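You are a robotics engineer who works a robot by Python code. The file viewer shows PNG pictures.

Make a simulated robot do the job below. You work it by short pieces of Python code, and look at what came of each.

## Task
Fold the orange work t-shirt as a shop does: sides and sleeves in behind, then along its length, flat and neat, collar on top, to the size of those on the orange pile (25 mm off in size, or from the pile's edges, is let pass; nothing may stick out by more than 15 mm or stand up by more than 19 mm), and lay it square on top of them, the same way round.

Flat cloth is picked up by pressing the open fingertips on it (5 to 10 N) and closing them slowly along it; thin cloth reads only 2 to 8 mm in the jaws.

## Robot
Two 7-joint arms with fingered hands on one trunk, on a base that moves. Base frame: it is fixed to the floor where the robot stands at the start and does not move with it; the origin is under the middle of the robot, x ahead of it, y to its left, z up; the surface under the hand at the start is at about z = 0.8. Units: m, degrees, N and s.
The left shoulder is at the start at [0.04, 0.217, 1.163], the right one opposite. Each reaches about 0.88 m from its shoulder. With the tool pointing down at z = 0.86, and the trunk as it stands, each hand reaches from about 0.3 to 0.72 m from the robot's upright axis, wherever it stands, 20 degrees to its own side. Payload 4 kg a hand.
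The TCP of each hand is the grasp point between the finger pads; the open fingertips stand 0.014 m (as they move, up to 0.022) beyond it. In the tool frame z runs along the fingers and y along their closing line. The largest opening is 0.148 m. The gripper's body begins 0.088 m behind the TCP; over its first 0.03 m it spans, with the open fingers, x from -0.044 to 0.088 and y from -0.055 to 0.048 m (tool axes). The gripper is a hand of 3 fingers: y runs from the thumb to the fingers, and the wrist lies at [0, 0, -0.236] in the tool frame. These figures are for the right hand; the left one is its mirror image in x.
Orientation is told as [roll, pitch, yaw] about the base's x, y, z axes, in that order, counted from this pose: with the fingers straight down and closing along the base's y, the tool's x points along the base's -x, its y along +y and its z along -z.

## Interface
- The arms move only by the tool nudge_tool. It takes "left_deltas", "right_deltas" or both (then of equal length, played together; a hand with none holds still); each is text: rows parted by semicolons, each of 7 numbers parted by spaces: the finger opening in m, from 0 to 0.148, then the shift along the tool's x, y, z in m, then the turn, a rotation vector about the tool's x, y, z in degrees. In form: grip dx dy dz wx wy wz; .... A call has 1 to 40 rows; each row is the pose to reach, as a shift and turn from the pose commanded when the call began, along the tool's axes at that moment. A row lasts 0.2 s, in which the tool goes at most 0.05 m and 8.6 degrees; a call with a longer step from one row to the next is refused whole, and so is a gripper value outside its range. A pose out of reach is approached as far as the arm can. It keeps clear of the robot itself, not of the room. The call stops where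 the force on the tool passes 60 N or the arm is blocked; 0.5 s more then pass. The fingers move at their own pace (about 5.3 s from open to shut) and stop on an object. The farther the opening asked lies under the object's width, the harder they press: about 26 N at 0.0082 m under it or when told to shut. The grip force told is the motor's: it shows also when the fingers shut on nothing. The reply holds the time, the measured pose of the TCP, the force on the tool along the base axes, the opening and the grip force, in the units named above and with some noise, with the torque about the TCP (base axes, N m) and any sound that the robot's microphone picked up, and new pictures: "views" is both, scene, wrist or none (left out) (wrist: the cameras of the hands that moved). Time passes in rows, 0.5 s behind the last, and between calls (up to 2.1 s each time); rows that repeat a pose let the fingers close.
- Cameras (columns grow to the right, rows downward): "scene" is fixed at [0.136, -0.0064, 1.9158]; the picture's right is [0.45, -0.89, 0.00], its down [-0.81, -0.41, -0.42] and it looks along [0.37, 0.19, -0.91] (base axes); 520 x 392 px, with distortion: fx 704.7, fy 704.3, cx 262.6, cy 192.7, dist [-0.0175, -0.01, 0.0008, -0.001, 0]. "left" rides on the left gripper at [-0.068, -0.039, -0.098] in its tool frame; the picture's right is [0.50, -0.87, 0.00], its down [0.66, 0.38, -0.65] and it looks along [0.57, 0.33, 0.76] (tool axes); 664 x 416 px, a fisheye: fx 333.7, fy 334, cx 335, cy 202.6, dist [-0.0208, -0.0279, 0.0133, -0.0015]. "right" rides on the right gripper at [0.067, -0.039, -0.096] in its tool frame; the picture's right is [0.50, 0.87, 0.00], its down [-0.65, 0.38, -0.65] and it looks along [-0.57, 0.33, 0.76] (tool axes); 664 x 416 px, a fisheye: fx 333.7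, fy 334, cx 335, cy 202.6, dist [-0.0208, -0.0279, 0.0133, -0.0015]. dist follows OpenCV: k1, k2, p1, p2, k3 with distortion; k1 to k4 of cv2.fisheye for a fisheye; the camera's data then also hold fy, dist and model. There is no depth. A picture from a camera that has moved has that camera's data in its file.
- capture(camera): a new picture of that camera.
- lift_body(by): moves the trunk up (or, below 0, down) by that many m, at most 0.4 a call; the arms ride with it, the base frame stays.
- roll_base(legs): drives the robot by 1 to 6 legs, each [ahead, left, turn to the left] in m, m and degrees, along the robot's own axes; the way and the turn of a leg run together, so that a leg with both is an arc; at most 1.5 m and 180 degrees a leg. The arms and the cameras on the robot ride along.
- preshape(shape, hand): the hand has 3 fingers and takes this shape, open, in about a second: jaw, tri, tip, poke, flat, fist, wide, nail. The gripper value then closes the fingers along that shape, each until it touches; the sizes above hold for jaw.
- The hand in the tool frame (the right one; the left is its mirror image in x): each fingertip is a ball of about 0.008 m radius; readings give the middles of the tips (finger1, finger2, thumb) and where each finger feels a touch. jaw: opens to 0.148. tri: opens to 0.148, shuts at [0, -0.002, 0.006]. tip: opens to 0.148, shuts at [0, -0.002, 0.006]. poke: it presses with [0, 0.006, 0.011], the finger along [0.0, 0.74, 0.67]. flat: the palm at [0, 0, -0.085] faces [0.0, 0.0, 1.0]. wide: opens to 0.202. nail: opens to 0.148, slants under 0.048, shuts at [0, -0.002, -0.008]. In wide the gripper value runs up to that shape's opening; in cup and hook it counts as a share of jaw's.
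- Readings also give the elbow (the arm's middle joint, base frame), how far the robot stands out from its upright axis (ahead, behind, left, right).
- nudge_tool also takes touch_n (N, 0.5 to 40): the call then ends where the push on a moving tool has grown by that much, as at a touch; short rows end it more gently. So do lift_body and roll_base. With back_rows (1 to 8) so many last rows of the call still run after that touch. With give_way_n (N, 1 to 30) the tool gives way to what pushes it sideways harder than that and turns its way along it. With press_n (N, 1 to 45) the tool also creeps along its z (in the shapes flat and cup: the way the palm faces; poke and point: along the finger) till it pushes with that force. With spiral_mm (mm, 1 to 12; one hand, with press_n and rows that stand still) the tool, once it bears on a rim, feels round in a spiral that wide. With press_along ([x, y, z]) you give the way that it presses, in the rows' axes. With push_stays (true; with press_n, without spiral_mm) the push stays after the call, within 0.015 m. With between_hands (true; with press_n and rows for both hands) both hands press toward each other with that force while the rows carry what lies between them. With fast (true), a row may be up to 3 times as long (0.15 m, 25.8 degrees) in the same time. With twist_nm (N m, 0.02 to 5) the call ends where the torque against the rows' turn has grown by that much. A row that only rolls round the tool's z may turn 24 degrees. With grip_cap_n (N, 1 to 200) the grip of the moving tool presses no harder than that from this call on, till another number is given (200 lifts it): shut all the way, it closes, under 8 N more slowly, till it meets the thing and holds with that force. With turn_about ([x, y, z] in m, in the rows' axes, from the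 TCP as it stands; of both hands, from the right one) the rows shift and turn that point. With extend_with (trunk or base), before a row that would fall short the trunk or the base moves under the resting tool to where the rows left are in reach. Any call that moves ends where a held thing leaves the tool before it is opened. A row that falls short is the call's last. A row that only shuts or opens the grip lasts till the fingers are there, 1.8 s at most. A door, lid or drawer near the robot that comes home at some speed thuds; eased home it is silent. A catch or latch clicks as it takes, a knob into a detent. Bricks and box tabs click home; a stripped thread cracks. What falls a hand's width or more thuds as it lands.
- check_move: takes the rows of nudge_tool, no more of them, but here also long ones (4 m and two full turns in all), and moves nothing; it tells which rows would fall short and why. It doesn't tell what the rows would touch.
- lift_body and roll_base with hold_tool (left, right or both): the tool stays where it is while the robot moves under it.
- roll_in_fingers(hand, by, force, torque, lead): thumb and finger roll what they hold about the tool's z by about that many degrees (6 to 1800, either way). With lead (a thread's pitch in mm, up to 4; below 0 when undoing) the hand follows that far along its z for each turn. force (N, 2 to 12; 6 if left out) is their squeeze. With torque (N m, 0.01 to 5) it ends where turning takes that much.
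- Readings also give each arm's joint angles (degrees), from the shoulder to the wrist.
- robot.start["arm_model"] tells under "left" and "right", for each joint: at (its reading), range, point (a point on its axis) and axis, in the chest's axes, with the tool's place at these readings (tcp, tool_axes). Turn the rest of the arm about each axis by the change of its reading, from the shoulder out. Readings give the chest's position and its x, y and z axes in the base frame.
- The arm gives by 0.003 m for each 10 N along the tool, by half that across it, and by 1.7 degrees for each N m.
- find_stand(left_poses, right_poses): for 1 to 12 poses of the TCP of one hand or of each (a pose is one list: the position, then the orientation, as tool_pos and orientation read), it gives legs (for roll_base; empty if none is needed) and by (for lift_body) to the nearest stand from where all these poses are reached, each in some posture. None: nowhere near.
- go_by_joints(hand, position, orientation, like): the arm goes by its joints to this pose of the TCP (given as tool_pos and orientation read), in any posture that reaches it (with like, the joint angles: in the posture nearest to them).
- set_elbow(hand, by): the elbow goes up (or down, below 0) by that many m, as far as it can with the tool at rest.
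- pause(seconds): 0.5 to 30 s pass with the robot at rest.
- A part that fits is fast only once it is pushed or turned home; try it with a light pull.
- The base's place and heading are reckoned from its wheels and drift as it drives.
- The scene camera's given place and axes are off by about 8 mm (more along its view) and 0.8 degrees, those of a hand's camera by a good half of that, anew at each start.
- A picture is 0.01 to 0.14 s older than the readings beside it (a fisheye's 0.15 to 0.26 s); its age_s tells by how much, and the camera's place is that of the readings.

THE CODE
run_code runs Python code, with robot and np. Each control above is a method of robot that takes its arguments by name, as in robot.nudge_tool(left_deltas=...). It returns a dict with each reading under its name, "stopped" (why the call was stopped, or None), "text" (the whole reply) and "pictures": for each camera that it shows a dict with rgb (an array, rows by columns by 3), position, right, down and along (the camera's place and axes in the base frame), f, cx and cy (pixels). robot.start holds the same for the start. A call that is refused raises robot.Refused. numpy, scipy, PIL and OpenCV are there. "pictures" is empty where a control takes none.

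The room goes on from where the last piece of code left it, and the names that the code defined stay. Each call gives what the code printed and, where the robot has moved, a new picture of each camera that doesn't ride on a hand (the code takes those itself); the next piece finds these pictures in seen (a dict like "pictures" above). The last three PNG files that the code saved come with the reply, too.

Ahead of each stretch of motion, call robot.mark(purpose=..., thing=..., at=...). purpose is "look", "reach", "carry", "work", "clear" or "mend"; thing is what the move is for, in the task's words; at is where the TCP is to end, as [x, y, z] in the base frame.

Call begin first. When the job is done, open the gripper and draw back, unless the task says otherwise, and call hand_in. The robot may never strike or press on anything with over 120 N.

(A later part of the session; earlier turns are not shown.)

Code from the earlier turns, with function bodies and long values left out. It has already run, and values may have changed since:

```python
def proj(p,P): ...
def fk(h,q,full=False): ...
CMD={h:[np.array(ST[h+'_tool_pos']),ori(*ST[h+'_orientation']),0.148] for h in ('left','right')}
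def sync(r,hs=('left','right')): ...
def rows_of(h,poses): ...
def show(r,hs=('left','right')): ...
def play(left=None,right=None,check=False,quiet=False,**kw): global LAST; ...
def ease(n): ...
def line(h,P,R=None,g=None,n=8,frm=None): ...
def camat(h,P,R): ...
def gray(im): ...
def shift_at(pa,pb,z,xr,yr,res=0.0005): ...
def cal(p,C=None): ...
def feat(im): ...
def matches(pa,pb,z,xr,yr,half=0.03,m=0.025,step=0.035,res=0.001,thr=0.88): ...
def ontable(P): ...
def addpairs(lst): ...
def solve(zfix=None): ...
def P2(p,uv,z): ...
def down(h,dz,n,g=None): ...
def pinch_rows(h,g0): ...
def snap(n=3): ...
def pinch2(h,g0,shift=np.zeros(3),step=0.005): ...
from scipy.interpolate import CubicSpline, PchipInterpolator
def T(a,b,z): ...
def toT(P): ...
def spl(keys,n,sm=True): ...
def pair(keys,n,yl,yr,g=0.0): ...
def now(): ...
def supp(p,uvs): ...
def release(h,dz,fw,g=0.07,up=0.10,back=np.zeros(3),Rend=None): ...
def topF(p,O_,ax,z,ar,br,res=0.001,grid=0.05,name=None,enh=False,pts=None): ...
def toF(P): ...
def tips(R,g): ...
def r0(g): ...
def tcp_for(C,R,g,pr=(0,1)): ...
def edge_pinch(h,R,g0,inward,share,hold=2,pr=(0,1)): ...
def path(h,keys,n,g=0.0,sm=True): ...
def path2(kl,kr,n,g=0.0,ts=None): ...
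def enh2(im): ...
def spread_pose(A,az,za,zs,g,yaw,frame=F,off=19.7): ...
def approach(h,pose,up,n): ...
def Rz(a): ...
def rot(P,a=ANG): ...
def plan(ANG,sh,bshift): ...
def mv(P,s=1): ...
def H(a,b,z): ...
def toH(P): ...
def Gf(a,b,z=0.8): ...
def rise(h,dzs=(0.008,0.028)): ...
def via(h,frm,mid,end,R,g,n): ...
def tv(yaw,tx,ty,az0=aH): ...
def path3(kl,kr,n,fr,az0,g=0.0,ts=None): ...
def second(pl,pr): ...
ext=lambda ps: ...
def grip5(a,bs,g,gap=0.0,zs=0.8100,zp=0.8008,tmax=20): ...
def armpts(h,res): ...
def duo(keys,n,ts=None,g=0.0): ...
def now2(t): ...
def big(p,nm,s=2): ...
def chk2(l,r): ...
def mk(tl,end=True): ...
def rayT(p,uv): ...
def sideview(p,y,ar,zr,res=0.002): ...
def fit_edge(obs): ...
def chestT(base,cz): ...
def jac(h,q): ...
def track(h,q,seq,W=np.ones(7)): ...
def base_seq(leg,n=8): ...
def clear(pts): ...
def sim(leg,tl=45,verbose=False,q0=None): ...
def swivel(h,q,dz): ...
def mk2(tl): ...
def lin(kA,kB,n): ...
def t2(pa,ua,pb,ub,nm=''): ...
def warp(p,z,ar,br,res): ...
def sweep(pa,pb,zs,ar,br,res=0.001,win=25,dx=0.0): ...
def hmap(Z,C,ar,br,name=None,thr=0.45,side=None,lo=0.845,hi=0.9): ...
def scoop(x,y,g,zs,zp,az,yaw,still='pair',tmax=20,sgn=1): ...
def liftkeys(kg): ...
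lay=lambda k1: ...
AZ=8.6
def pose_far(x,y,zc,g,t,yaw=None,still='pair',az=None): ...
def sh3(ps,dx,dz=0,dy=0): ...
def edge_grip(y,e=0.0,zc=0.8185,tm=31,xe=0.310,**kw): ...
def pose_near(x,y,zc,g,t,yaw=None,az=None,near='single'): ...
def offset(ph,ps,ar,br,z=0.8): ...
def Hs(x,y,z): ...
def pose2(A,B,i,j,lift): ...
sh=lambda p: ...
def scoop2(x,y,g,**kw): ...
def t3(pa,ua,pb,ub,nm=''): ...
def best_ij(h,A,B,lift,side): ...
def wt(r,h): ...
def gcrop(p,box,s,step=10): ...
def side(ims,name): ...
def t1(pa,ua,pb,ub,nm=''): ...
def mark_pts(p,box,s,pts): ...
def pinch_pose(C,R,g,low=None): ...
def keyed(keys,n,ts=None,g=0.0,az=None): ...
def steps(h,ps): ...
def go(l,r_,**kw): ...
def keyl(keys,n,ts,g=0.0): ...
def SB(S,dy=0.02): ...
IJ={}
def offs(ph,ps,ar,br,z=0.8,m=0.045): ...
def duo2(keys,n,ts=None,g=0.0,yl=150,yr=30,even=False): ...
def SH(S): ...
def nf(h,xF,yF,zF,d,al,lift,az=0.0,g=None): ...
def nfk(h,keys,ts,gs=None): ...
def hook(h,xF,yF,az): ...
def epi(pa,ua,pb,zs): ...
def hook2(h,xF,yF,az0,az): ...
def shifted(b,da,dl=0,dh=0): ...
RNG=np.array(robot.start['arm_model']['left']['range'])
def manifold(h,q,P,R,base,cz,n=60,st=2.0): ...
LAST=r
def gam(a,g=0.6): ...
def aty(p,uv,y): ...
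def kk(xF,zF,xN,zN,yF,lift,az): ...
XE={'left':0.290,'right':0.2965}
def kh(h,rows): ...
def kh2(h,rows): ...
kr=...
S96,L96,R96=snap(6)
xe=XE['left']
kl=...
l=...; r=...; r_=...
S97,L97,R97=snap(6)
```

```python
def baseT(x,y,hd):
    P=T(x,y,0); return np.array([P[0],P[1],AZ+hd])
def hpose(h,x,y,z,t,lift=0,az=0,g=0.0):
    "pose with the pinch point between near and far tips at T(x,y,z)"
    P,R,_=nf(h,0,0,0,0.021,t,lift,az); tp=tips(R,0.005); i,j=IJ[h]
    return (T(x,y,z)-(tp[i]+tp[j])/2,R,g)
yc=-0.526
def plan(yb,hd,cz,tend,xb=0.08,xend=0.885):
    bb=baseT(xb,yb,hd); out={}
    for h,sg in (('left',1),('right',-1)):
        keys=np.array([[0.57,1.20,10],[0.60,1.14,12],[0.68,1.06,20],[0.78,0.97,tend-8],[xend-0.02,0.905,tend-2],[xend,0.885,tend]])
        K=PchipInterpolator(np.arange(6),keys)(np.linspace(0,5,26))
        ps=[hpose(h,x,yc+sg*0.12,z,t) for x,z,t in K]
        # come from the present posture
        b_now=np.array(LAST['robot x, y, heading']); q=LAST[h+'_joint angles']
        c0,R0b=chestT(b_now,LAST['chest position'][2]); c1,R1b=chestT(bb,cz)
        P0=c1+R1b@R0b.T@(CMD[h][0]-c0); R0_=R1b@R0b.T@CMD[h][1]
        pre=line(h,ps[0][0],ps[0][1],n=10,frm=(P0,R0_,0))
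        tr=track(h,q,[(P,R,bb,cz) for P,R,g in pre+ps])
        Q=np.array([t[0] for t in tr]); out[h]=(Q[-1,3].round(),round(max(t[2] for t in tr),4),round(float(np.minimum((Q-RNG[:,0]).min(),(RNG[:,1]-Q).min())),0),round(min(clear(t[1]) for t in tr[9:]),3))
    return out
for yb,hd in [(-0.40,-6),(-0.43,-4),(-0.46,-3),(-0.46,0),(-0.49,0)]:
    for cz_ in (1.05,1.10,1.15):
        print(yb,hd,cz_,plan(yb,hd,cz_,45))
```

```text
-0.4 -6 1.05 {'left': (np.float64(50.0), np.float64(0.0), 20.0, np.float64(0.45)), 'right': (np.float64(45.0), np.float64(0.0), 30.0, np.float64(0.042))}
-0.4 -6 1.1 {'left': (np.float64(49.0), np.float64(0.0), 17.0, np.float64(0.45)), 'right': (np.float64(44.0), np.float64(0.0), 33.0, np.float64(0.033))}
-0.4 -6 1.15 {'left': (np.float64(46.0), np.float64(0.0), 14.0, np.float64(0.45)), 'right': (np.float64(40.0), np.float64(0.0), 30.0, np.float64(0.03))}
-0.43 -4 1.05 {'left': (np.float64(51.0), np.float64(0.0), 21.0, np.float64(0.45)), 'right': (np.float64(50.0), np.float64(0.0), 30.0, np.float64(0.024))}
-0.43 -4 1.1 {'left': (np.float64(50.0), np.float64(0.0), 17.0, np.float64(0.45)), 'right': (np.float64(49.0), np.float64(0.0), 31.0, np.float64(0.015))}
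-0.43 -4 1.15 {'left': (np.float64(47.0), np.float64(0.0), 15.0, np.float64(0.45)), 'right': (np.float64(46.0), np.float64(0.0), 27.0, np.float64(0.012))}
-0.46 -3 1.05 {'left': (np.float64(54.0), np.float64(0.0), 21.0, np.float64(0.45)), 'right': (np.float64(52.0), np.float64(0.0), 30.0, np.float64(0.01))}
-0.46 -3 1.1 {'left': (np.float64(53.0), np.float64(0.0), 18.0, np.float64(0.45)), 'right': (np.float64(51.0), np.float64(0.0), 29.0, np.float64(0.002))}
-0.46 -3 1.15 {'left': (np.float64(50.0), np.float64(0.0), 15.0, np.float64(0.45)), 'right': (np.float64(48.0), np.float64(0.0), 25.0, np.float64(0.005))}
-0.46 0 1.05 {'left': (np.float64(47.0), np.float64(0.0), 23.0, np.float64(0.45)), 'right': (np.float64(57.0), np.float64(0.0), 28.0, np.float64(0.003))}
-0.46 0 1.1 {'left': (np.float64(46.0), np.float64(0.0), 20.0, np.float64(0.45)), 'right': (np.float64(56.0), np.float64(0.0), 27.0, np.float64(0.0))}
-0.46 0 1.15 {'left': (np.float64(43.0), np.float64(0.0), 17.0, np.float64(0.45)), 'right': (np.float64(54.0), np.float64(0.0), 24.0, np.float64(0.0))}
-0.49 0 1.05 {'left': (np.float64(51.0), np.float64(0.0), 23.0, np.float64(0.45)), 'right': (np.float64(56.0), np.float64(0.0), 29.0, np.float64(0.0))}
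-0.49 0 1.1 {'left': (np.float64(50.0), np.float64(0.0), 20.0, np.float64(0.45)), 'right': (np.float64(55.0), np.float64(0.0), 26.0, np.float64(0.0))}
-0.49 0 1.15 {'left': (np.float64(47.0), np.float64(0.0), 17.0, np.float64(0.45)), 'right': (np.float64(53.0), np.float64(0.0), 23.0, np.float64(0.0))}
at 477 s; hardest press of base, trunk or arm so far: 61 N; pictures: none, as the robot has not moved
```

```python
def plan2(yb,hd,czs,tend,xb=0.08,xend=0.885,t0=10,lr=0,verbose=False):
    bb=baseT(xb,yb,hd); out={}
    for h,sg in (('left',1),('right',-1)):
        keys=np.array([[0.57,1.20,t0],[0.60,1.14,t0+2],[0.68,1.06,max(20,t0+4)],[0.78,0.97,tend-8],[xend-0.02,0.905,tend-2],[xend,0.885,tend]])
        s=np.linspace(0,5,26); K=PchipInterpolator(np.arange(6),keys)(s); C=np.interp(s,np.arange(6),czs)
        ps=[hpose(h,x,yc+sg*0.12,z,t,lift=lr if h=='right' else 0) for x,z,t in K]
        b_now=np.array(LAST['robot x, y, heading']); q=LAST[h+'_joint angles']
        c0,R0b=chestT(b_now,LAST['chest position'][2]); c1,R1b=chestT(bb,czs[0])
        P0=c1+R1b@R0b.T@(CMD[h][0]-c0); R0_=R1b@R0b.T@CMD[h][1]
        pre=line(h,ps[0][0],ps[0][1],n=10,frm=(P0,R0_,0))
        tr=track(h,q,[(P,R,bb,czs[0]) for P,R,g in pre]+[(P,R,bb,c) for (P,R,g),c in zip(ps,C)])
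        Q=np.array([t[0] for t in tr]); out[h]=(float(Q[-1,3].round()),round(float(max(t[2] for t in tr)),4),round(float(np.minimum((Q-RNG[:,0]).min(),(RNG[:,1]-Q).min())),0),round(float(min(clear(t[1]) for t in tr[9:])),3))
        if verbose and h=='right':
            for t in tr[9::5]: print(t[0].round(0),t[1][1:6].round(2).tolist(),round(clear(t[1]),3))
    return out
print(plan2(-0.40,-6,[1.1]*6,45,verbose=True))
for yb,hd in [(-0.30,-15),(-0.33,-12),(-0.35,-8),(-0.35,-15),(-0.38,-12),(-0.38,-20)]:
    for czs in ([1.0]*6,[1.1]*6,[1.33,1.33,1.28,1.2,1.15,1.13]):
        print(yb,hd,czs[0],plan2(yb,hd,czs,45))
```

```text
[ 135.   30. -104.   75. -105.  126.   84.] [[0.1, -0.62, 1.1], [0.16, -0.68, 1.17], [0.32, -0.8, 1.33], [0.39, -0.77, 1.38], [0.53, -0.65, 1.44]] 0.124
[ 129.   32. -102.   80. -107.  119.   91.] [[0.1, -0.62, 1.1], [0.16, -0.68, 1.16], [0.33, -0.81, 1.3], [0.41, -0.78, 1.34], [0.54, -0.65, 1.39]] 0.104
[ 118.   32.  -99.   80. -113.  105.   99.] [[0.1, -0.62, 1.1], [0.17, -0.69, 1.14], [0.37, -0.82, 1.25], [0.45, -0.78, 1.28], [0.59, -0.65, 1.31]] 0.068
[ 102.   31.  -96.   80. -127.   80.  114.] [[0.1, -0.62, 1.1], [0.18, -0.69, 1.12], [0.4, -0.82, 1.17], [0.48, -0.78, 1.18], [0.62, -0.65, 1.19]] 0.034
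[  90.   21.  -93.   56. -130.   61.  112.] [[0.1, -0.62, 1.1], [0.19, -0.67, 1.1], [0.44, -0.76, 1.1], [0.53, -0.74, 1.1], [0.69, -0.65, 1.09]] 0.09
[  86.   16.  -90.   44. -128.   54.  108.] [[0.1, -0.62, 1.1], [0.2, -0.66, 1.09], [0.45, -0.73, 1.08], [0.54, -0.72, 1.07], [0.71, -0.65, 1.06]] 0.121
{'left': (49.0, 0.0, 17.0, 0.45), 'right': (44.0, 0.0, 33.0, 0.033)}
-0.3 -15 1.0 {'left': (45.0, 0.0, 12.0, 0.45), 'right': (3708.0, 1.2986, -3716.0, 0.03)}
-0.3 -15 1.1 {'left': (45.0, 0.0, 16.0, 0.45), 'right': (32.0, 0.0603, 3.0, 0.118)}
-0.3 -15 1.33 {'left': (43.0, 0.0, 13.0, 0.45), 'right': (17483.0, 0.8362, -17339.0, 0.016)}
-0.33 -12 1.0 {'left': (46.0, 0.0, 15.0, 0.45), 'right': (-206.0, 0.9455, -208.0, 0.114)}
-0.33 -12 1.1 {'left': (47.0, 0.0, 16.0, 0.45), 'right': (-5.0, 0.0171, -7.0, 0.088)}
-0.33 -12 1.33 {'left': (45.0, 0.0, 13.0, 0.45), 'right': (29.0, 0.5878, -470.0, 0.086)}
-0.35 -8 1.0 {'left': (42.0, 0.0, 15.0, 0.45), 'right': (34.0, 0.0, 20.0, 0.087)}
-0.35 -8 1.1 {'left': (42.0, 0.0, 18.0, 0.45), 'right': (35.0, 0.0, 33.0, 0.064)}
-0.35 -8 1.33 {'left': (40.0, 0.0, 14.0, 0.45), 'right': (33.0, 0.0, 31.0, 0.064)}
-0.35 -15 1.0 {'left': (57.0, 0.0, 18.0, 0.45), 'right': (38.0, 0.0358, -9.0, 0.115)}
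-0.35 -15 1.1 {'left': (57.0, 0.0, 14.0, 0.45), 'right': (-372.0, 1.2612, -5860.0, 0.086)}
-0.35 -15 1.33 {'left': (56.0, 0.0, 11.0, 0.45), 'right': (387.0, 0.7782, -1901.0, 0.084)}
-0.38 -12 1.0 {'left': (57.0, 0.0, 18.0, 0.45), 'right': (18.0, 0.0, 16.0, 0.085)}
-0.38 -12 1.1 {'left': (57.0, 0.0, 14.0, 0.45), 'right': (20.0, 0.0, 18.0, 0.059)}
-0.38 -12 1.33 {'left': (56.0, 0.0, 11.0, 0.45), 'right': (15.0, 0.0021, 11.0, 0.06)}
-0.38 -20 1.0 {'left': (69.0, 0.0, 18.0, 0.45), 'right': (-17524.0, 1.2303, -39100.0, 0.0)}
-0.38 -20 1.1 {'left': (70.0, 0.0, 11.0, 0.45), 'right': (-2070.0, 1.2881, -2211.0, 0.0)}
-0.38 -20 1.33 {'left': (68.0, 0.0, 9.0, 0.45), 'right': (-3524.0, 1.3037, -10451.0, 0.0)}
at 477 s; hardest press of base, trunk or arm so far: 61 N; pictures: none, as the robot has not moved
```

```python
def plan3(yb,hd,czs,tend,xb=0.08,xend=0.885,t0=10,lr=0,h='right',ks=(0,),verbose=False):
    bb=baseT(xb,yb,hd); sg=1 if h=='left' else -1
    keys=np.array([[0.57,1.20,t0],[0.60,1.14,t0+2],[0.68,1.06,max(20,t0+4)],[0.78,0.97,tend-8],[xend-0.02,0.905,tend-2],[xend,0.885,tend]])
    s=np.linspace(0,5,26); K=PchipInterpolator(np.arange(6),keys)(s); C=np.interp(s,np.arange(6),czs)
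    ps=[hpose(h,x,yc+sg*0.12,z,t,lift=lr) for x,z,t in K]
    b_now=np.array(LAST['robot x, y, heading']); q=LAST[h+'_joint angles']
    c0,R0b=chestT(b_now,LAST['chest position'][2]); c1,R1b=chestT(bb,czs[0])
    P0=c1+R1b@R0b.T@(CMD[h][0]-c0); R0_=R1b@R0b.T@CMD[h][1]
    pre=line(h,ps[0][0],ps[0][1],n=10,frm=(P0,R0_,0))
    q0=track(h,q,[(P,R,bb,czs[0]) for P,R,g in pre])[-1][0]
    M=manifold(h,q0,ps[0][0],ps[0][1],bb,czs[0],n=30,st=4)
    for k in range(0,60,4):
        tr=track(h,M[k][0],[(P,R,bb,c) for (P,R,g),c in zip(ps,C)])
        Q=np.array([t[0] for t in tr]); mg=np.minimum(Q-RNG[:,0],RNG[:,1]-Q).min(0)
        print(k,Q[0].round(0),'elbow0',tr[0][1][3].round(2),'end',tr[-1][1][3].round(2),'margin',mg.min().round(),'j',mg.argmin()+1,'clear',round(min(clear(t[1]) for t in tr),3))
plan3(-0.41,-5,[1.12]*6,45)
```

```text
0 [ 115.   31.  -69.   80. -179.  189.   42.] elbow0 [ 0.38 -0.82  1.27] end [ 0.44 -0.63  0.99] margin -51.0 j 5 clear 0.036
4 [ 114.   30.  -68.   80. -170.  179.   51.] elbow0 [ 0.38 -0.82  1.27] end [ 0.44 -0.65  0.99] margin -35.0 j 5 clear 0.035
8 [ 115.   31.  -69.   80. -160.  170.   60.] elbow0 [ 0.38 -0.82  1.27] end [ 0.44 -0.68  1.  ] margin -22.0 j 5 clear 0.033
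12 [ 116.   31.  -72.   80. -150.  161.   68.] elbow0 [ 0.37 -0.82  1.28] end [ 0.44 -0.7   1.01] margin -11.0 j 5 clear 0.03
16 [ 119.   32.  -77.   80. -140.  153.   75.] elbow0 [ 0.37 -0.82  1.29] end [ 0.44 -0.71  1.02] margin -1.0 j 5 clear 0.026
20 [ 122.   32.  -83.   80. -130.  144.   81.] elbow0 [ 0.36 -0.82  1.3 ] end [ 0.45 -0.72  1.04] margin 9.0 j 5 clear 0.024
24 [ 126.   32.  -90.   80. -120.  136.   85.] elbow0 [ 0.35 -0.82  1.31] end [ 0.45 -0.73  1.06] margin 18.0 j 5 clear 0.022
28 [ 131.   32.  -98.   80. -111.  128.   89.] elbow0 [ 0.33 -0.82  1.33] end [ 0.45 -0.74  1.07] margin 27.0 j 5 clear 0.022
32 [ 137.   31. -109.   80.  -99.  118.   91.] elbow0 [ 0.32 -0.81  1.35] end [ 0.45 -0.73  1.1 ] margin 33.0 j 1 clear 0.031
36 [ 142.   29. -118.   80.  -89.  111.   92.] elbow0 [ 0.3  -0.8   1.37] end [ 0.45 -0.73  1.11] margin 28.0 j 1 clear 0.05
40 [ 147.   26. -128.   80.  -80.  104.   91.] elbow0 [ 0.29 -0.79  1.39] end [ 0.45 -0.72  1.13] margin 19.0 j 3 clear 0.078
44 [ 151.   23. -137.   80.  -70.   98.   89.] elbow0 [ 0.28 -0.77  1.41] end [ 0.46 -0.71  1.15] margin 6.0 j 3 clear 0.112
48 [ 154.   19. -147.   80.  -60.   93.   86.] elbow0 [ 0.27 -0.75  1.43] end [ 0.46 -0.7   1.16] margin -7.0 j 3 clear 0.144
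52 [ 157.   14. -155.   80.  -50.   88.   81.] elbow0 [ 0.26 -0.72  1.44] end [ 0.46 -0.68  1.17] margin -18.0 j 3 clear 0.167
56 [ 159.    8. -164.   80.  -40.   85.   75.] elbow0 [ 0.25 -0.69  1.45] end [ 0.46 -0.67  1.17] margin -24.0 j 3 clear 0.183
at 477 s; hardest press of base, trunk or arm so far: 61 N; pictures: none, as the robot has not moved
```

```python
def laykeys(xw,xend=0.885,tmin=-15):
    xz=np.array([[0.57,1.20],[0.60,1.14],[0.68,1.06],[0.78,0.97],[xend-0.02,0.905],[xend,0.885]])
    K=PchipInterpolator(np.arange(6),xz)(np.linspace(0,5,26))
    t=np.degrees(np.arcsin(np.clip((K[:,0]-xw)/0.242,-1,1))); t=np.maximum(t,tmin)
    return np.c_[K,t]
def plan4(yb,hd,czs,xw,xb=0.08,lr=8,tmin=-15,verbose=False):
    bb=baseT(xb,yb,hd); out={}
    K=laykeys(xw,tmin=tmin); C=np.interp(np.linspace(0,5,26),np.arange(6),czs)
    for h,sg in (('left',1),('right',-1)):
        ps=[hpose(h,x,yc+sg*0.12,z,t,lift=lr) for x,z,t in K]
        b_now=np.array(LAST['robot x, y, heading']); q=LAST[h+'_joint angles']
        c0,R0b=chestT(b_now,LAST['chest position'][2]); c1,R1b=chestT(bb,czs[0])
        P0=c1+R1b@R0b.T@(CMD[h][0]-c0); R0_=R1b@R0b.T@CMD[h][1]
        pre=line(h,ps[0][0],ps[0][1],n=10,frm=(P0,R0_,0))
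        tr=track(h,q,[(P,R,bb,czs[0]) for P,R,g in pre]+[(P,R,bb,c) for (P,R,g),c in zip(ps,C)])
        Q=np.array([t[0] for t in tr]); mg=np.minimum(Q-RNG[:,0],RNG[:,1]-Q).min(0)
        out[h]=('j4min',float(Q[:,3].min().round()),'err',round(float(max(t[2] for t in tr)),3),'mg',float(mg.min().round()),int(mg.argmin()+1),'clr',round(float(min(clear(t[1]) for t in tr[9:])),3))
        if verbose:
            for t,k in zip(tr[10::5],K[::5]): print(h,k.round(2),t[0].round(0),t[1][3].round(2).tolist(),round(clear(t[1]),3))
    return out
for yb,hd in [(-0.37,-6),(-0.40,-5),(-0.43,-4)]:
    for xw in (0.68,0.70):
        for czs in ([1.12]*6,[1.2]*6,[1.3,1.3,1.25,1.2,1.14,1.12]):
            print(yb,hd,xw,czs[0],plan4(yb,hd,czs,xw))
```

```text
-0.37 -6 0.68 1.12 {'left': ('j4min', 8.0, 'err', 0.34, 'mg', -3048.0, 1, 'clr', 0.396), 'right': ('j4min', 41.0, 'err', 0.0, 'mg', 5.0, 3, 'clr', 0.112)}
-0.37 -6 0.68 1.2 {'left': ('j4min', 34.0, 'err', 0.0, 'mg', 1.0, 5, 'clr', 0.416), 'right': ('j4min', 47.0, 'err', 0.0, 'mg', 0.0, 5, 'clr', 0.114)}
-0.37 -6 0.68 1.3 {'left': ('j4min', 47.0, 'err', 0.0, 'mg', 2.0, 5, 'clr', 0.416), 'right': ('j4min', 57.0, 'err', 0.0, 'mg', 6.0, 5, 'clr', 0.112)}
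-0.37 -6 0.7 1.12 {'left': ('j4min', -262.0, 'err', 1.244, 'mg', -43497.0, 5, 'clr', 0.345), 'right': ('j4min', 29.0, 'err', 0.0, 'mg', 5.0, 3, 'clr', 0.137)}
-0.37 -6 0.7 1.2 {'left': ('j4min', 22.0, 'err', 0.0, 'mg', 12.0, 2, 'clr', 0.416), 'right': ('j4min', 39.0, 'err', 0.0, 'mg', 22.0, 5, 'clr', 0.138)}
-0.37 -6 0.7 1.3 {'left': ('j4min', 38.0, 'err', 0.0, 'mg', 17.0, 5, 'clr', 0.416), 'right': ('j4min', 49.0, 'err', 0.0, 'mg', 23.0, 5, 'clr', 0.136)}
-0.4 -5 0.68 1.12 {'left': ('j4min', 33.0, 'err', 0.0, 'mg', -5.0, 6, 'clr', 0.416), 'right': ('j4min', 43.0, 'err', 0.0, 'mg', 4.0, 5, 'clr', 0.096)}
-0.4 -5 0.68 1.2 {'left': ('j4min', 41.0, 'err', 0.0, 'mg', -3.0, 5, 'clr', 0.416), 'right': ('j4min', 49.0, 'err', 0.0, 'mg', -2.0, 5, 'clr', 0.098)}
-0.4 -5 0.68 1.3 {'left': ('j4min', 52.0, 'err', 0.0, 'mg', -0.0, 5, 'clr', 0.416), 'right': ('j4min', 59.0, 'err', 0.0, 'mg', 3.0, 5, 'clr', 0.096)}
-0.4 -5 0.7 1.12 {'left': ('j4min', -442.0, 'err', 0.093, 'mg', -444.0, 4, 'clr', 0.302), 'right': ('j4min', 34.0, 'err', 0.0, 'mg', 8.0, 3, 'clr', 0.118)}
-0.4 -5 0.7 1.2 {'left': ('j4min', 33.0, 'err', 0.0, 'mg', 13.0, 5, 'clr', 0.416), 'right': ('j4min', 42.0, 'err', 0.0, 'mg', 18.0, 5, 'clr', 0.12)}
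-0.4 -5 0.7 1.3 {'left': ('j4min', 44.0, 'err', 0.0, 'mg', 14.0, 5, 'clr', 0.416), 'right': ('j4min', 52.0, 'err', 0.0, 'mg', 20.0, 5, 'clr', 0.117)}
-0.43 -4 0.68 1.12 {'left': ('j4min', 39.0, 'err', 0.0, 'mg', 1.0, 5, 'clr', 0.416), 'right': ('j4min', 45.0, 'err', 0.0, 'mg', 3.0, 5, 'clr', 0.081)}
-0.43 -4 0.68 1.2 {'left': ('j4min', 45.0, 'err', 0.0, 'mg', -6.0, 5, 'clr', 0.416), 'right': ('j4min', 51.0, 'err', 0.0, 'mg', -4.0, 5, 'clr', 0.084)}
-0.43 -4 0.68 1.3 {'left': ('j4min', 56.0, 'err', 0.0, 'mg', -2.0, 5, 'clr', 0.416), 'right': ('j4min', 60.0, 'err', 0.0, 'mg', 1.0, 5, 'clr', 0.081)}
-0.43 -4 0.7 1.12 {'left': ('j4min', 28.0, 'err', 0.0, 'mg', 1.0, 6, 'clr', 0.416), 'right': ('j4min', 36.0, 'err', 0.0, 'mg', 9.0, 6, 'clr', 0.102)}
-0.43 -4 0.7 1.2 {'left': ('j4min', 39.0, 'err', 0.0, 'mg', 10.0, 5, 'clr', 0.416), 'right': ('j4min', 44.0, 'err', 0.0, 'mg', 15.0, 5, 'clr', 0.104)}
-0.43 -4 0.7 1.3 {'left': ('j4min', 49.0, 'err', 0.0, 'mg', 12.0, 5, 'clr', 0.416), 'right': ('j4min', 53.0, 'err', 0.0, 'mg', 18.0, 5, 'clr', 0.102)}
at 477 s; hardest press of base, trunk or arm so far: 61 N; pictures: none, as the robot has not moved
```

```python
el=hpose('left',0.326,0.300,0.948,0,8,2); er=hpose('right',0.326,0.059,0.948,0,7,0)
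l=line('left',el[0],el[1],0.0,6); r_=line('right',er[0],er[1],0.0,6)
robot.mark(purpose='carry',thing='orange work t-shirt',at=list(map(float,el[0]+[0,0,0.25])))
r=go(l,r_,quiet=True); print(r['stopped'],r['left_ft_force'],r['right_ft_force'],r['left_finger_gap'],r['right_finger_gap'])
if not r['stopped']:
    r=robot.lift_body(by=0.25); LAST=r; sync(r); show(r)
for h in ('left','right'): print(h,wt(r,h))
snap(5); S98,L98,R98=snap(6)
big(S98,'a'); big(L98,'b'); big(R98,'c')
```

```text
None [-0.4, -0.2, -1.3] [0.0, 0.4, -0.9] 0.0171 0.012
t 482.6 stopped None
left [0.2761, 0.3504, 1.2023] [-7.9, 0.3, -169.4] F [-0.1, 0.3, -2.2] gap 0.0171 gf 26.1 q [124.1, 19.7, -100.1, 82.0, -109.7, 129.8, 105.1]
   tips [[-0.0101, 0.0058, 0.0031], [0.0088, 0.0025, 0.0019], [0.0002, -0.0088, 0.002]] elbow [0.085, 0.518, 1.392]
right [0.3148, 0.1036, 1.2022] [-7.2, 0.1, 8.7] F [-0.4, 0.3, -0.9] gap 0.012 gf 25.9 q [126.8, 21.8, -104.6, 83.4, -104.5, 125.3, 104.4]
   tips [[0.0086, 0.0063, 0.0038], [-0.0098, 0.004, 0.0037], [-0.0003, -0.0088, 0.0042]] elbow [0.176, -0.113, 1.401]
base [-0.1969, 0.1575, 9.2] chest [-0.191, 0.1567, 1.1966]
   hardest press of base, trunk or arm so far 61 N
   stops so far 1
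left [array([0.3348, 0.3027, 1.2001]), array([0.316 , 0.299 , 1.1984]), array([0.3258, 0.3136, 1.2015])]
right [array([0.3182, 0.0606, 1.1977]), array([0.3366, 0.0583, 1.198 ]), array([0.3271, 0.0455, 1.1991])]
at 483 s; hardest press of base, trunk or arm so far: 61 N; pictures: scene, a.png, b.png, c.png
```

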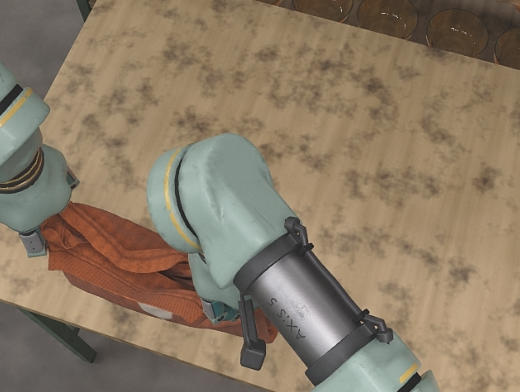

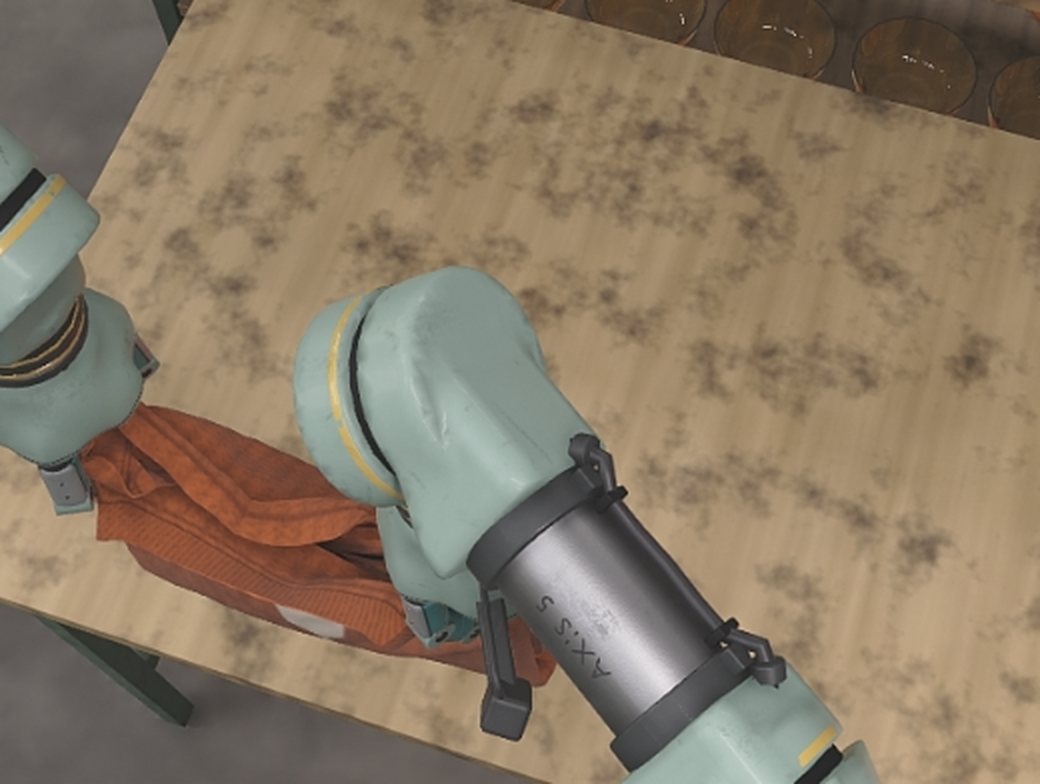

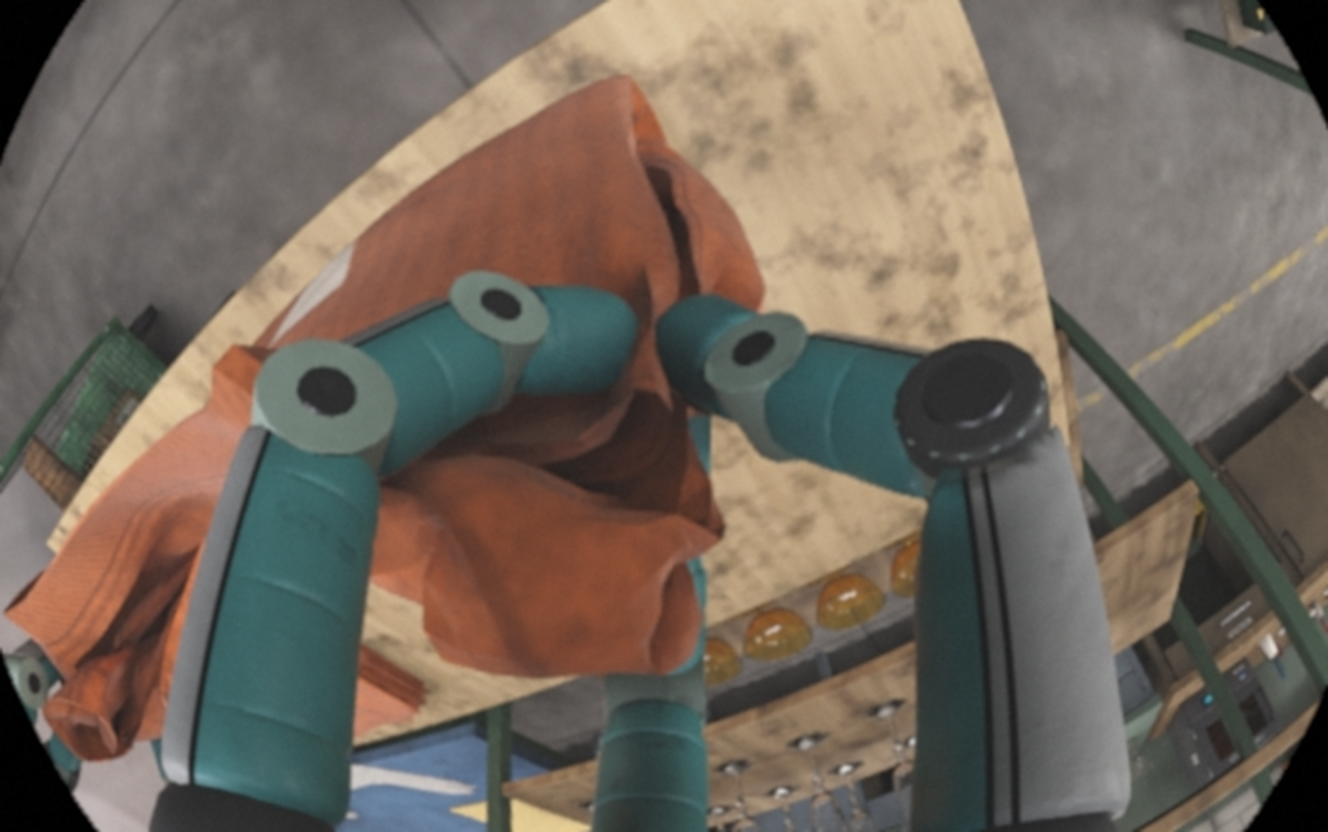

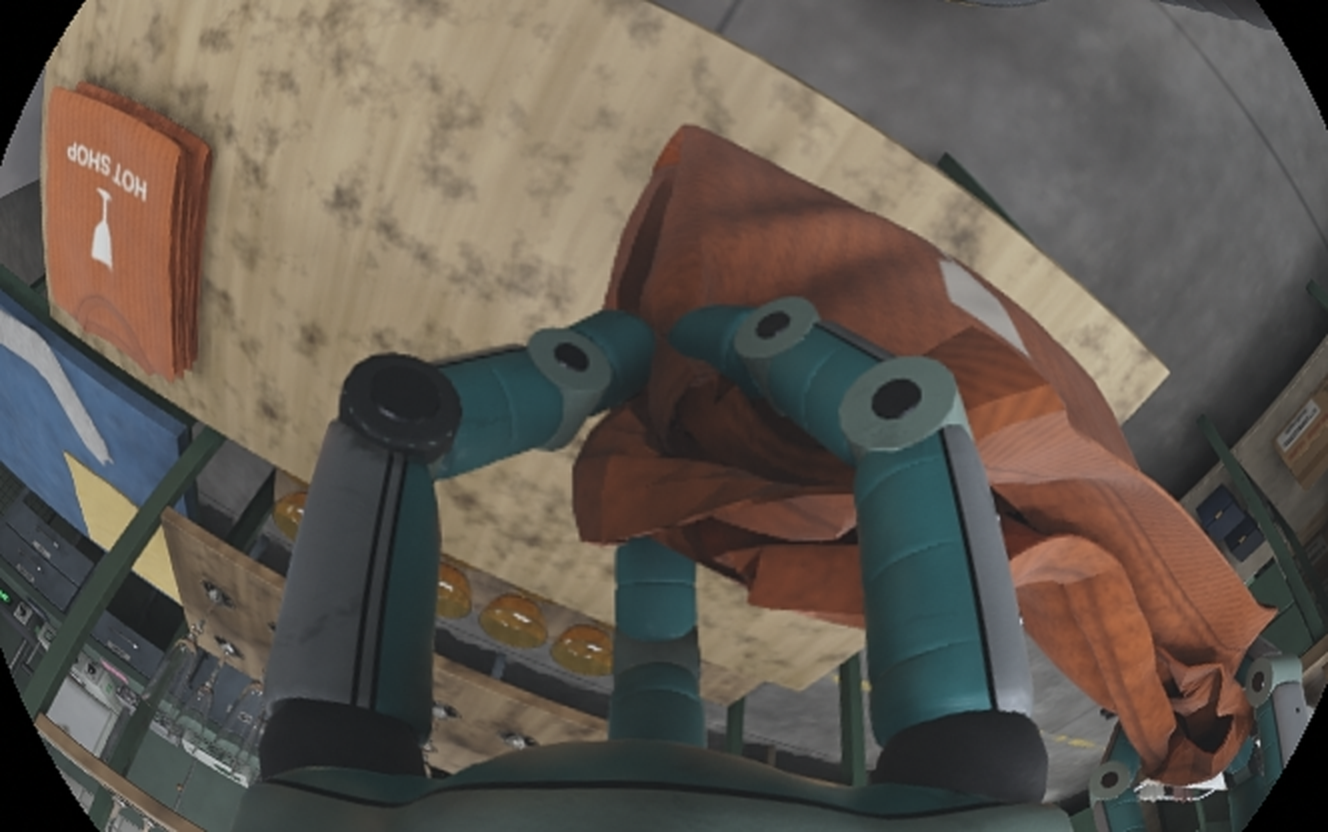

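```python
print(toT(cal(L98)['position']).round(3),toT(cal(R98)['position']).round(3))
Sx=SH(S98)
for nm,p,u in (('Lb',L98,(625,76)),('Rb',R98,(688,125))):
    print(nm,[(toT(P2(p,u,z)).round(3).tolist(),(proj(cal(Sx),P2(p,u,z))*2).round(0).tolist()) for z in (0.86,0.88,0.90,0.92,0.94)])
for u in [(52,88),(180,148),(172,378),(48,310)]: print('pile',toT(P2(R98,u,0.852)).round(3))
a=topF(R98,(0,0),8.7,0.852,(0.48,1.02),(-0.78,-0.28),0.0008,0.05,name='a.png')
side([gcrop(S98,(20,180,300,380),4)],'b.png')
side([gam(gcrop(L98,(120,20,400,220),4),0.8)],'c.png')
```

```text
[0.263 0.33  1.294] [0.249 0.029 1.311]
Lb [([0.337, 0.316, 0.86], [204.0, 586.0]), ([0.334, 0.317, 0.88], [196.0, 582.0]), ([0.33, 0.318, 0.9], [188.0, 578.0]), ([0.327, 0.318, 0.92], [179.0, 574.0]), ([0.324, 0.319, 0.94], [170.0, 570.0])]
Rb [([0.359, 0.045, 0.86], [550.0, 681.0]), ([0.354, 0.045, 0.88], [549.0, 682.0]), ([0.349, 0.044, 0.9], [548.0, 682.0]), ([0.344, 0.043, 0.92], [547.0, 683.0]), ([0.34, 0.042, 0.94], [547.0, 684.0])]
pile [ 0.59  -0.648  0.852]
pile [ 0.58  -0.384  0.852]
pile [ 0.893 -0.374  0.852]
pile [ 0.94  -0.665  0.852]
at 483 s; hardest press of base, trunk or arm so far: 61 N; pictures: a.png, b.png, c.png
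```

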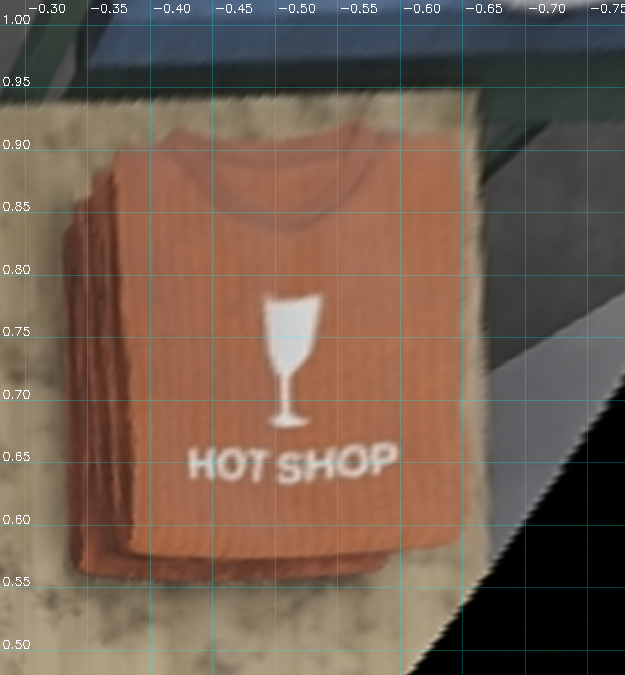

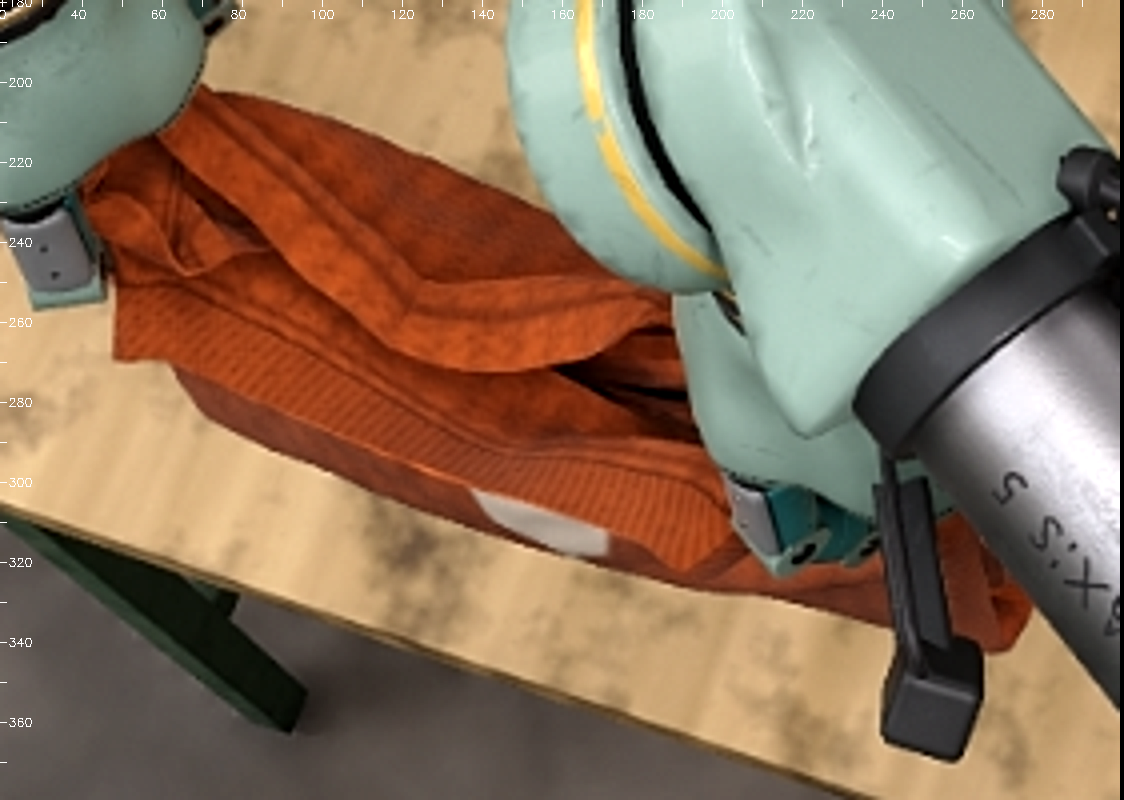

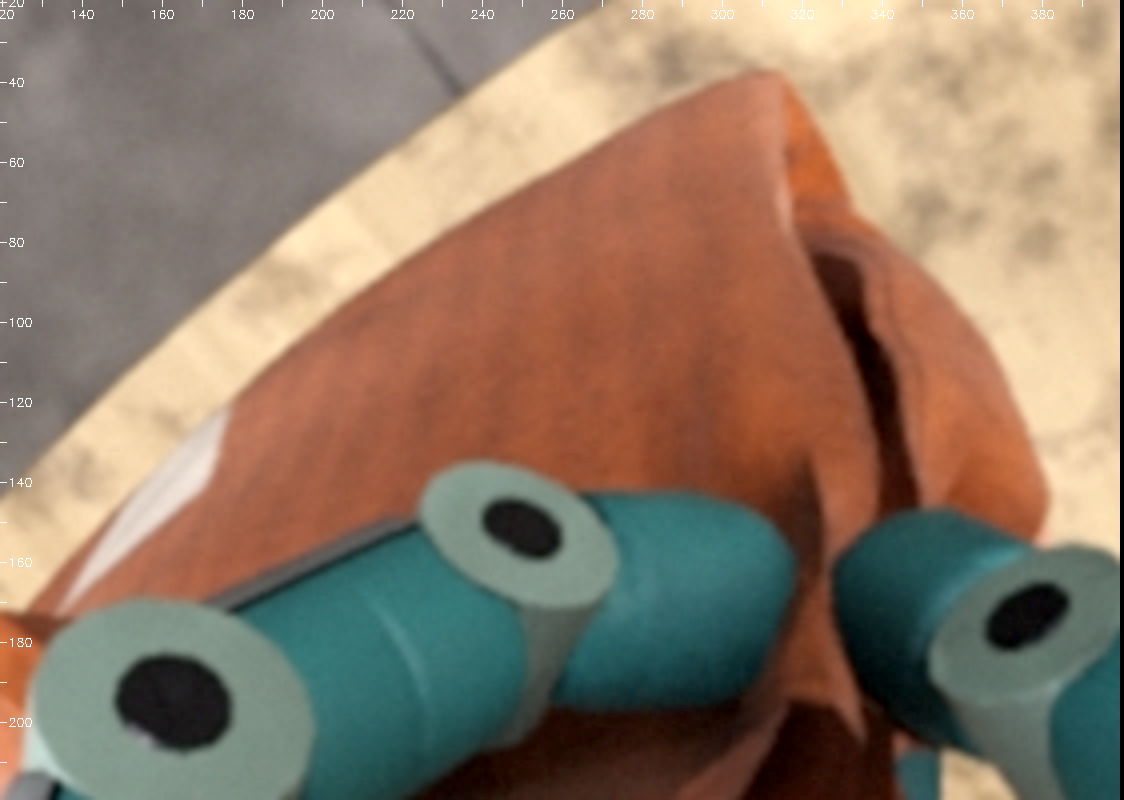

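```python
import re
def leg_to(x,y,hd):
    b=np.array(LAST['robot x, y, heading']); tgt=baseT(x,y,hd); th=tgt[2]-b[2]
    d=Rz(-b[2]-th/2)@np.r_[tgt[:2]-b[:2],0]; d/=np.sinc(np.radians(th/2)/np.pi)
    return [round(float(d[0]),4),round(float(d[1]),4),round(float(th),2)]
lg=leg_to(0.075,-0.375,-5.5); print(lg)
robot.mark(purpose='carry',thing='orange work t-shirt',at=list(map(float,T(0.56,-0.55,1.2))))
r=robot.roll_base(legs=[lg]); LAST=r; sync(r); show(r); print(toT(np.r_[r['robot x, y, heading'][:2],0]).round(3),toT(np.array(r['right_elbow'])).round(3))
for h in ('left','right'): print(h,wt(r,h))
snap(8); S99,L99,R99=snap(6)
big(L99,'b'); big(R99,'c')
```

```text
[0.2706, -0.5492, -6.1]
t 486.9 stopped None
left [0.6178, -0.2076, 1.2021] [-8.0, 0.3, -175.3] F [-0.3, 0.5, -1.6] gap 0.0171 gf 26.2 q [124.1, 19.6, -100.1, 81.8, -109.7, 129.8, 105.0]
   tips [[-0.0101, 0.0058, 0.0031], [0.0088, 0.0025, 0.0019], [0.0002, -0.0088, 0.002]] elbow [0.444, -0.021, 1.392]
right [0.6304, -0.4565, 1.202] [-7.2, 0.2, 2.7] F [0.2, 0.8, -0.3] gap 0.012 gf 25.8 q [126.8, 21.9, -104.6, 83.4, -104.4, 125.4, 104.3]
   tips [[0.008, 0.0054, 0.0042], [-0.0098, 0.004, 0.0037], [-0.0003, -0.0088, 0.0042]] elbow [0.469, -0.657, 1.401]
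base [0.1274, -0.3508, 3.3] chest [0.1329, -0.351, 1.1966]
   hardest press of base, trunk or arm so far 61 N
   stops so far 1
[ 0.073 -0.366  0.   ] [ 0.364 -0.72   1.401]
left [array([ 0.5879, -0.3015,  1.1999]), array([ 0.5689, -0.3033,  1.1982]), array([ 0.5801, -0.2897,  1.2013])]
right [array([ 0.5466, -0.541 ,  1.1972]), array([ 0.5642, -0.5441,  1.1978]), array([ 0.5534, -0.5558,  1.1989])]
at 488 s; hardest press of base, trunk or arm so far: 61 N; pictures: scene, b.png, c.png
```

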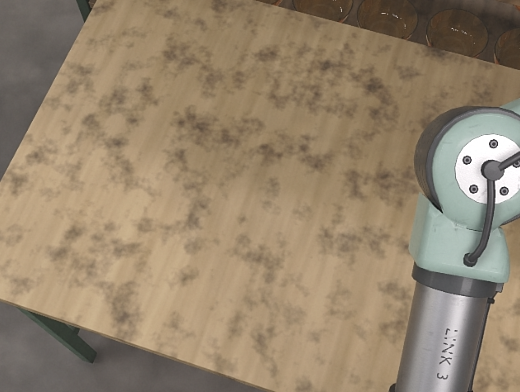

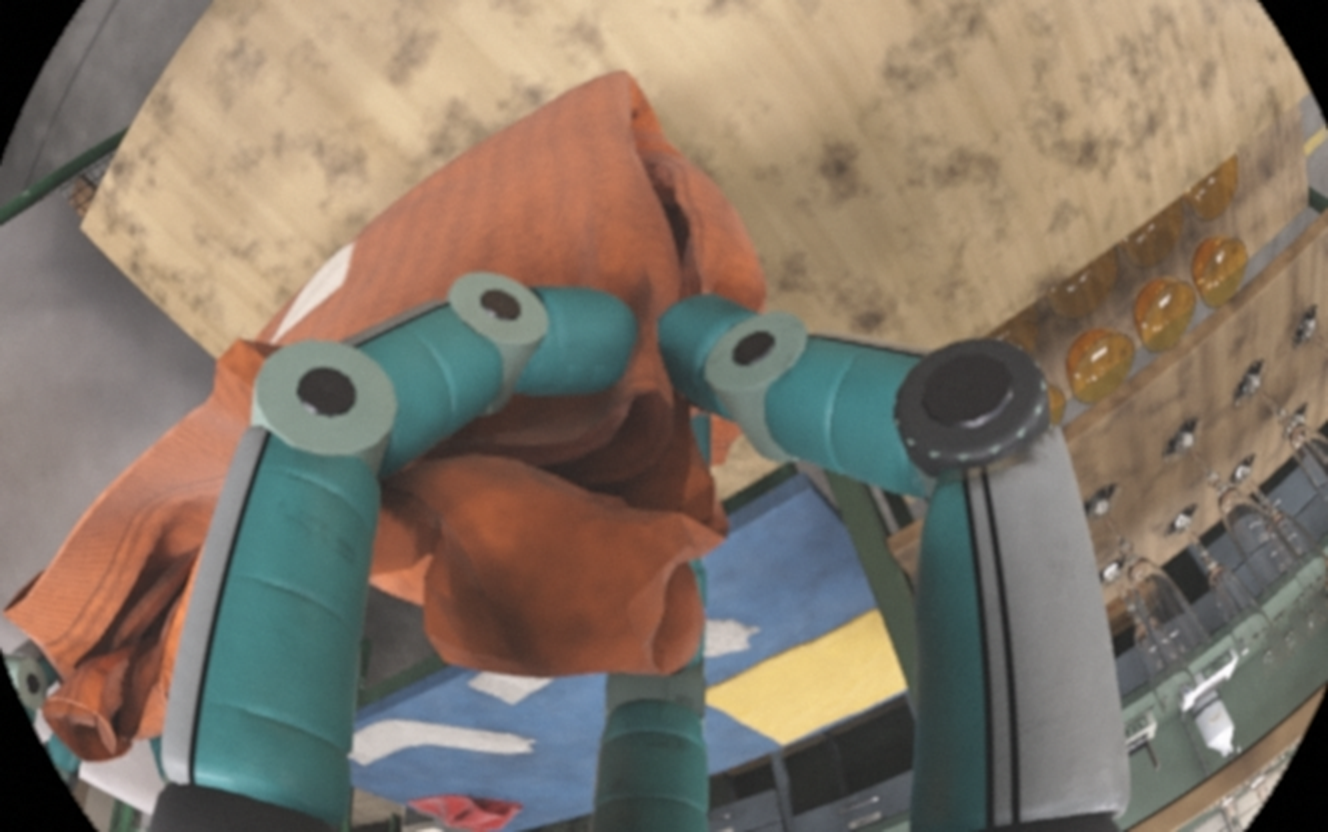

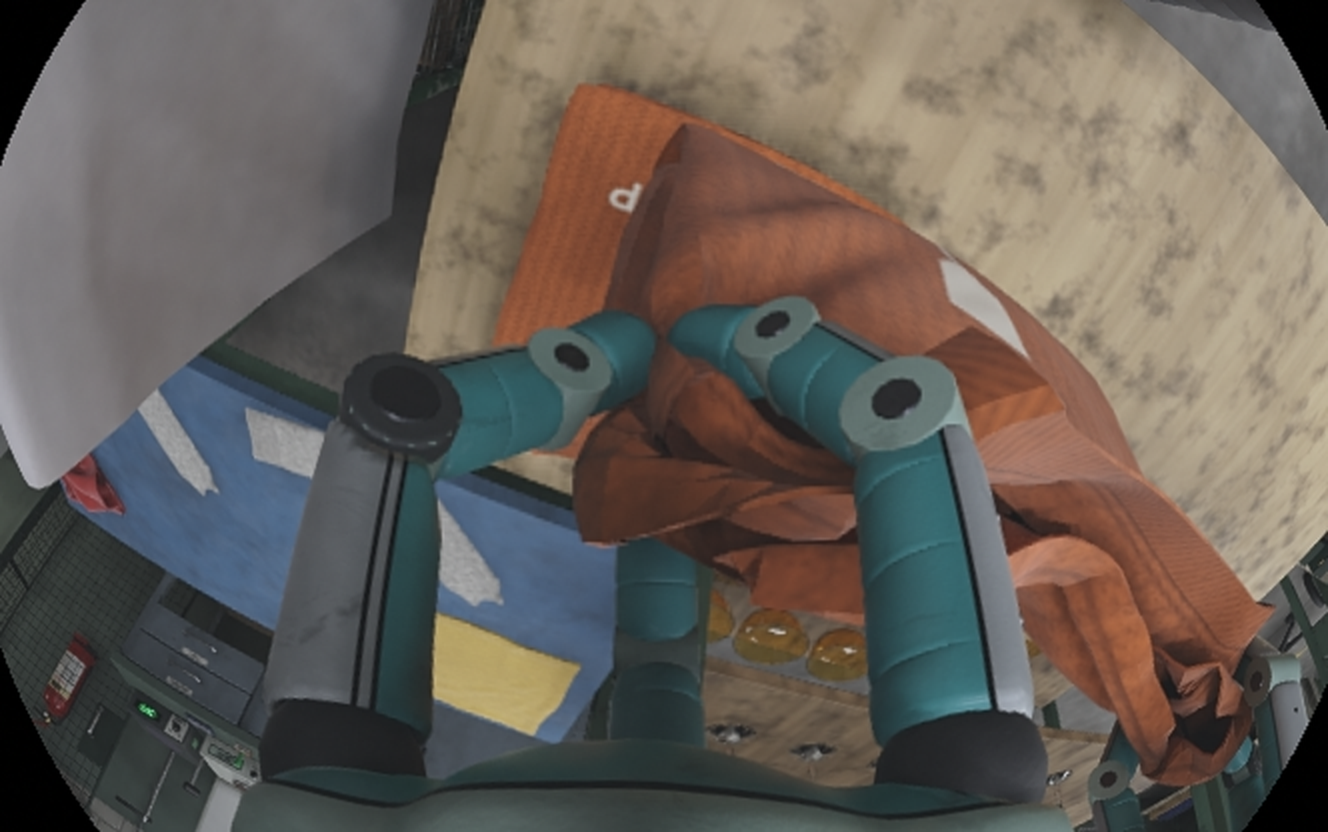

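```python
print(toT(cal(L99)['position']).round(3),toT(cal(R99)['position']).round(3))
for u in [(580,85),(660,105),(760,145),(880,207),(545,200),(498,335),(535,455)]: print('pile',u,toT(P2(R99,u,0.852)).round(3))
for u in [(485,2),(440,160),(405,340),(1130,3),(1325,215)]: print('table R',u,toT(P2(R99,u,0.8)).round(3))
for u in [(82,228),(215,358),(212,2)]: print('table L',u,toT(P2(L99,u,0.8)).round(3))
for u in [(735,440),(720,460)]: print('pile L',u,toT(P2(L99,u,0.852)).round(3))
for u in [(392,215),(430,10),(200,355),(40,487)]: print('sheet',u,[toT(P2(R99,u,z)).round(2).tolist() for z in (0.6,0.8,1.0,1.15)])
a=topF(R99,(0,0),8.7,0.852,(0.45,1.02),(-0.80,-0.25),0.0008,0.05,name='a.png')
a=topF(L99,(0,0),8.7,0.852,(0.45,1.02),(-0.80,-0.15),0.0008,0.05,name='b.png')
print('Lb',[toT(P2(L99,(622,71),z)).round(3).tolist() for z in (0.87,0.90,0.93)],'Rb',[toT(P2(R99,(688,124),z)).round(3).tolist() for z in (0.87,0.90,0.93)])
```

```text
[ 0.519 -0.265  1.294] [ 0.474 -0.564  1.311]
pile (580, 85) [ 0.591 -0.639  0.852]
pile (660, 105) [ 0.582 -0.582  0.852]
pile (760, 145) [ 0.578 -0.508  0.852]
pile (880, 207) [ 0.577 -0.41   0.852]
pile (545, 200) [ 0.684 -0.632  0.852]
pile (498, 335) [ 0.817 -0.633  0.852]
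pile (535, 455) [ 0.933 -0.563  0.852]
table R (485, 2) [ 0.565 -0.746  0.8  ]
table R (440, 160) [ 0.709 -0.74   0.8  ]
table R (405, 340) [ 0.908 -0.732  0.8  ]
table R (1130, 3) [ 0.31  -0.299  0.8  ]
table R (1325, 215) [0.291 0.046 0.8  ]
table L (82, 228) [ 0.339 -0.749  0.8  ]
table L (215, 358) [ 0.543 -0.743  0.8  ]
table L (212, 2) [ 0.325 -0.488  0.8  ]
pile L (735, 440) [ 0.906 -0.392  0.852]
pile L (720, 460) [ 0.918 -0.415  0.852]
sheet (392, 215) [[0.9, -0.85, 0.6], [0.78, -0.77, 0.8], [0.66, -0.69, 1.0], [0.57, -0.63, 1.15]]
sheet (430, 10) [[0.63, -0.88, 0.6], [0.59, -0.79, 0.8], [0.54, -0.7, 1.0], [0.51, -0.64, 1.15]]
sheet (200, 355) [[1.3, -1.2, 0.6], [1.07, -1.02, 0.8], [0.84, -0.84, 1.0], [0.66, -0.71, 1.15]]
sheet (40, 487) [[2.34, -2.16, 0.6], [1.82, -1.71, 0.8], [1.29, -1.26, 1.0], [0.9, -0.92, 1.15]]
Lb [[0.586, -0.285, 0.87], [0.581, -0.284, 0.9], [0.576, -0.282, 0.93]] Rb [[0.582, -0.559, 0.87], [0.575, -0.559, 0.9], [0.567, -0.56, 0.93]]
at 488 s; hardest press of base, trunk or arm so far: 61 N; pictures: a.png, b.png
```

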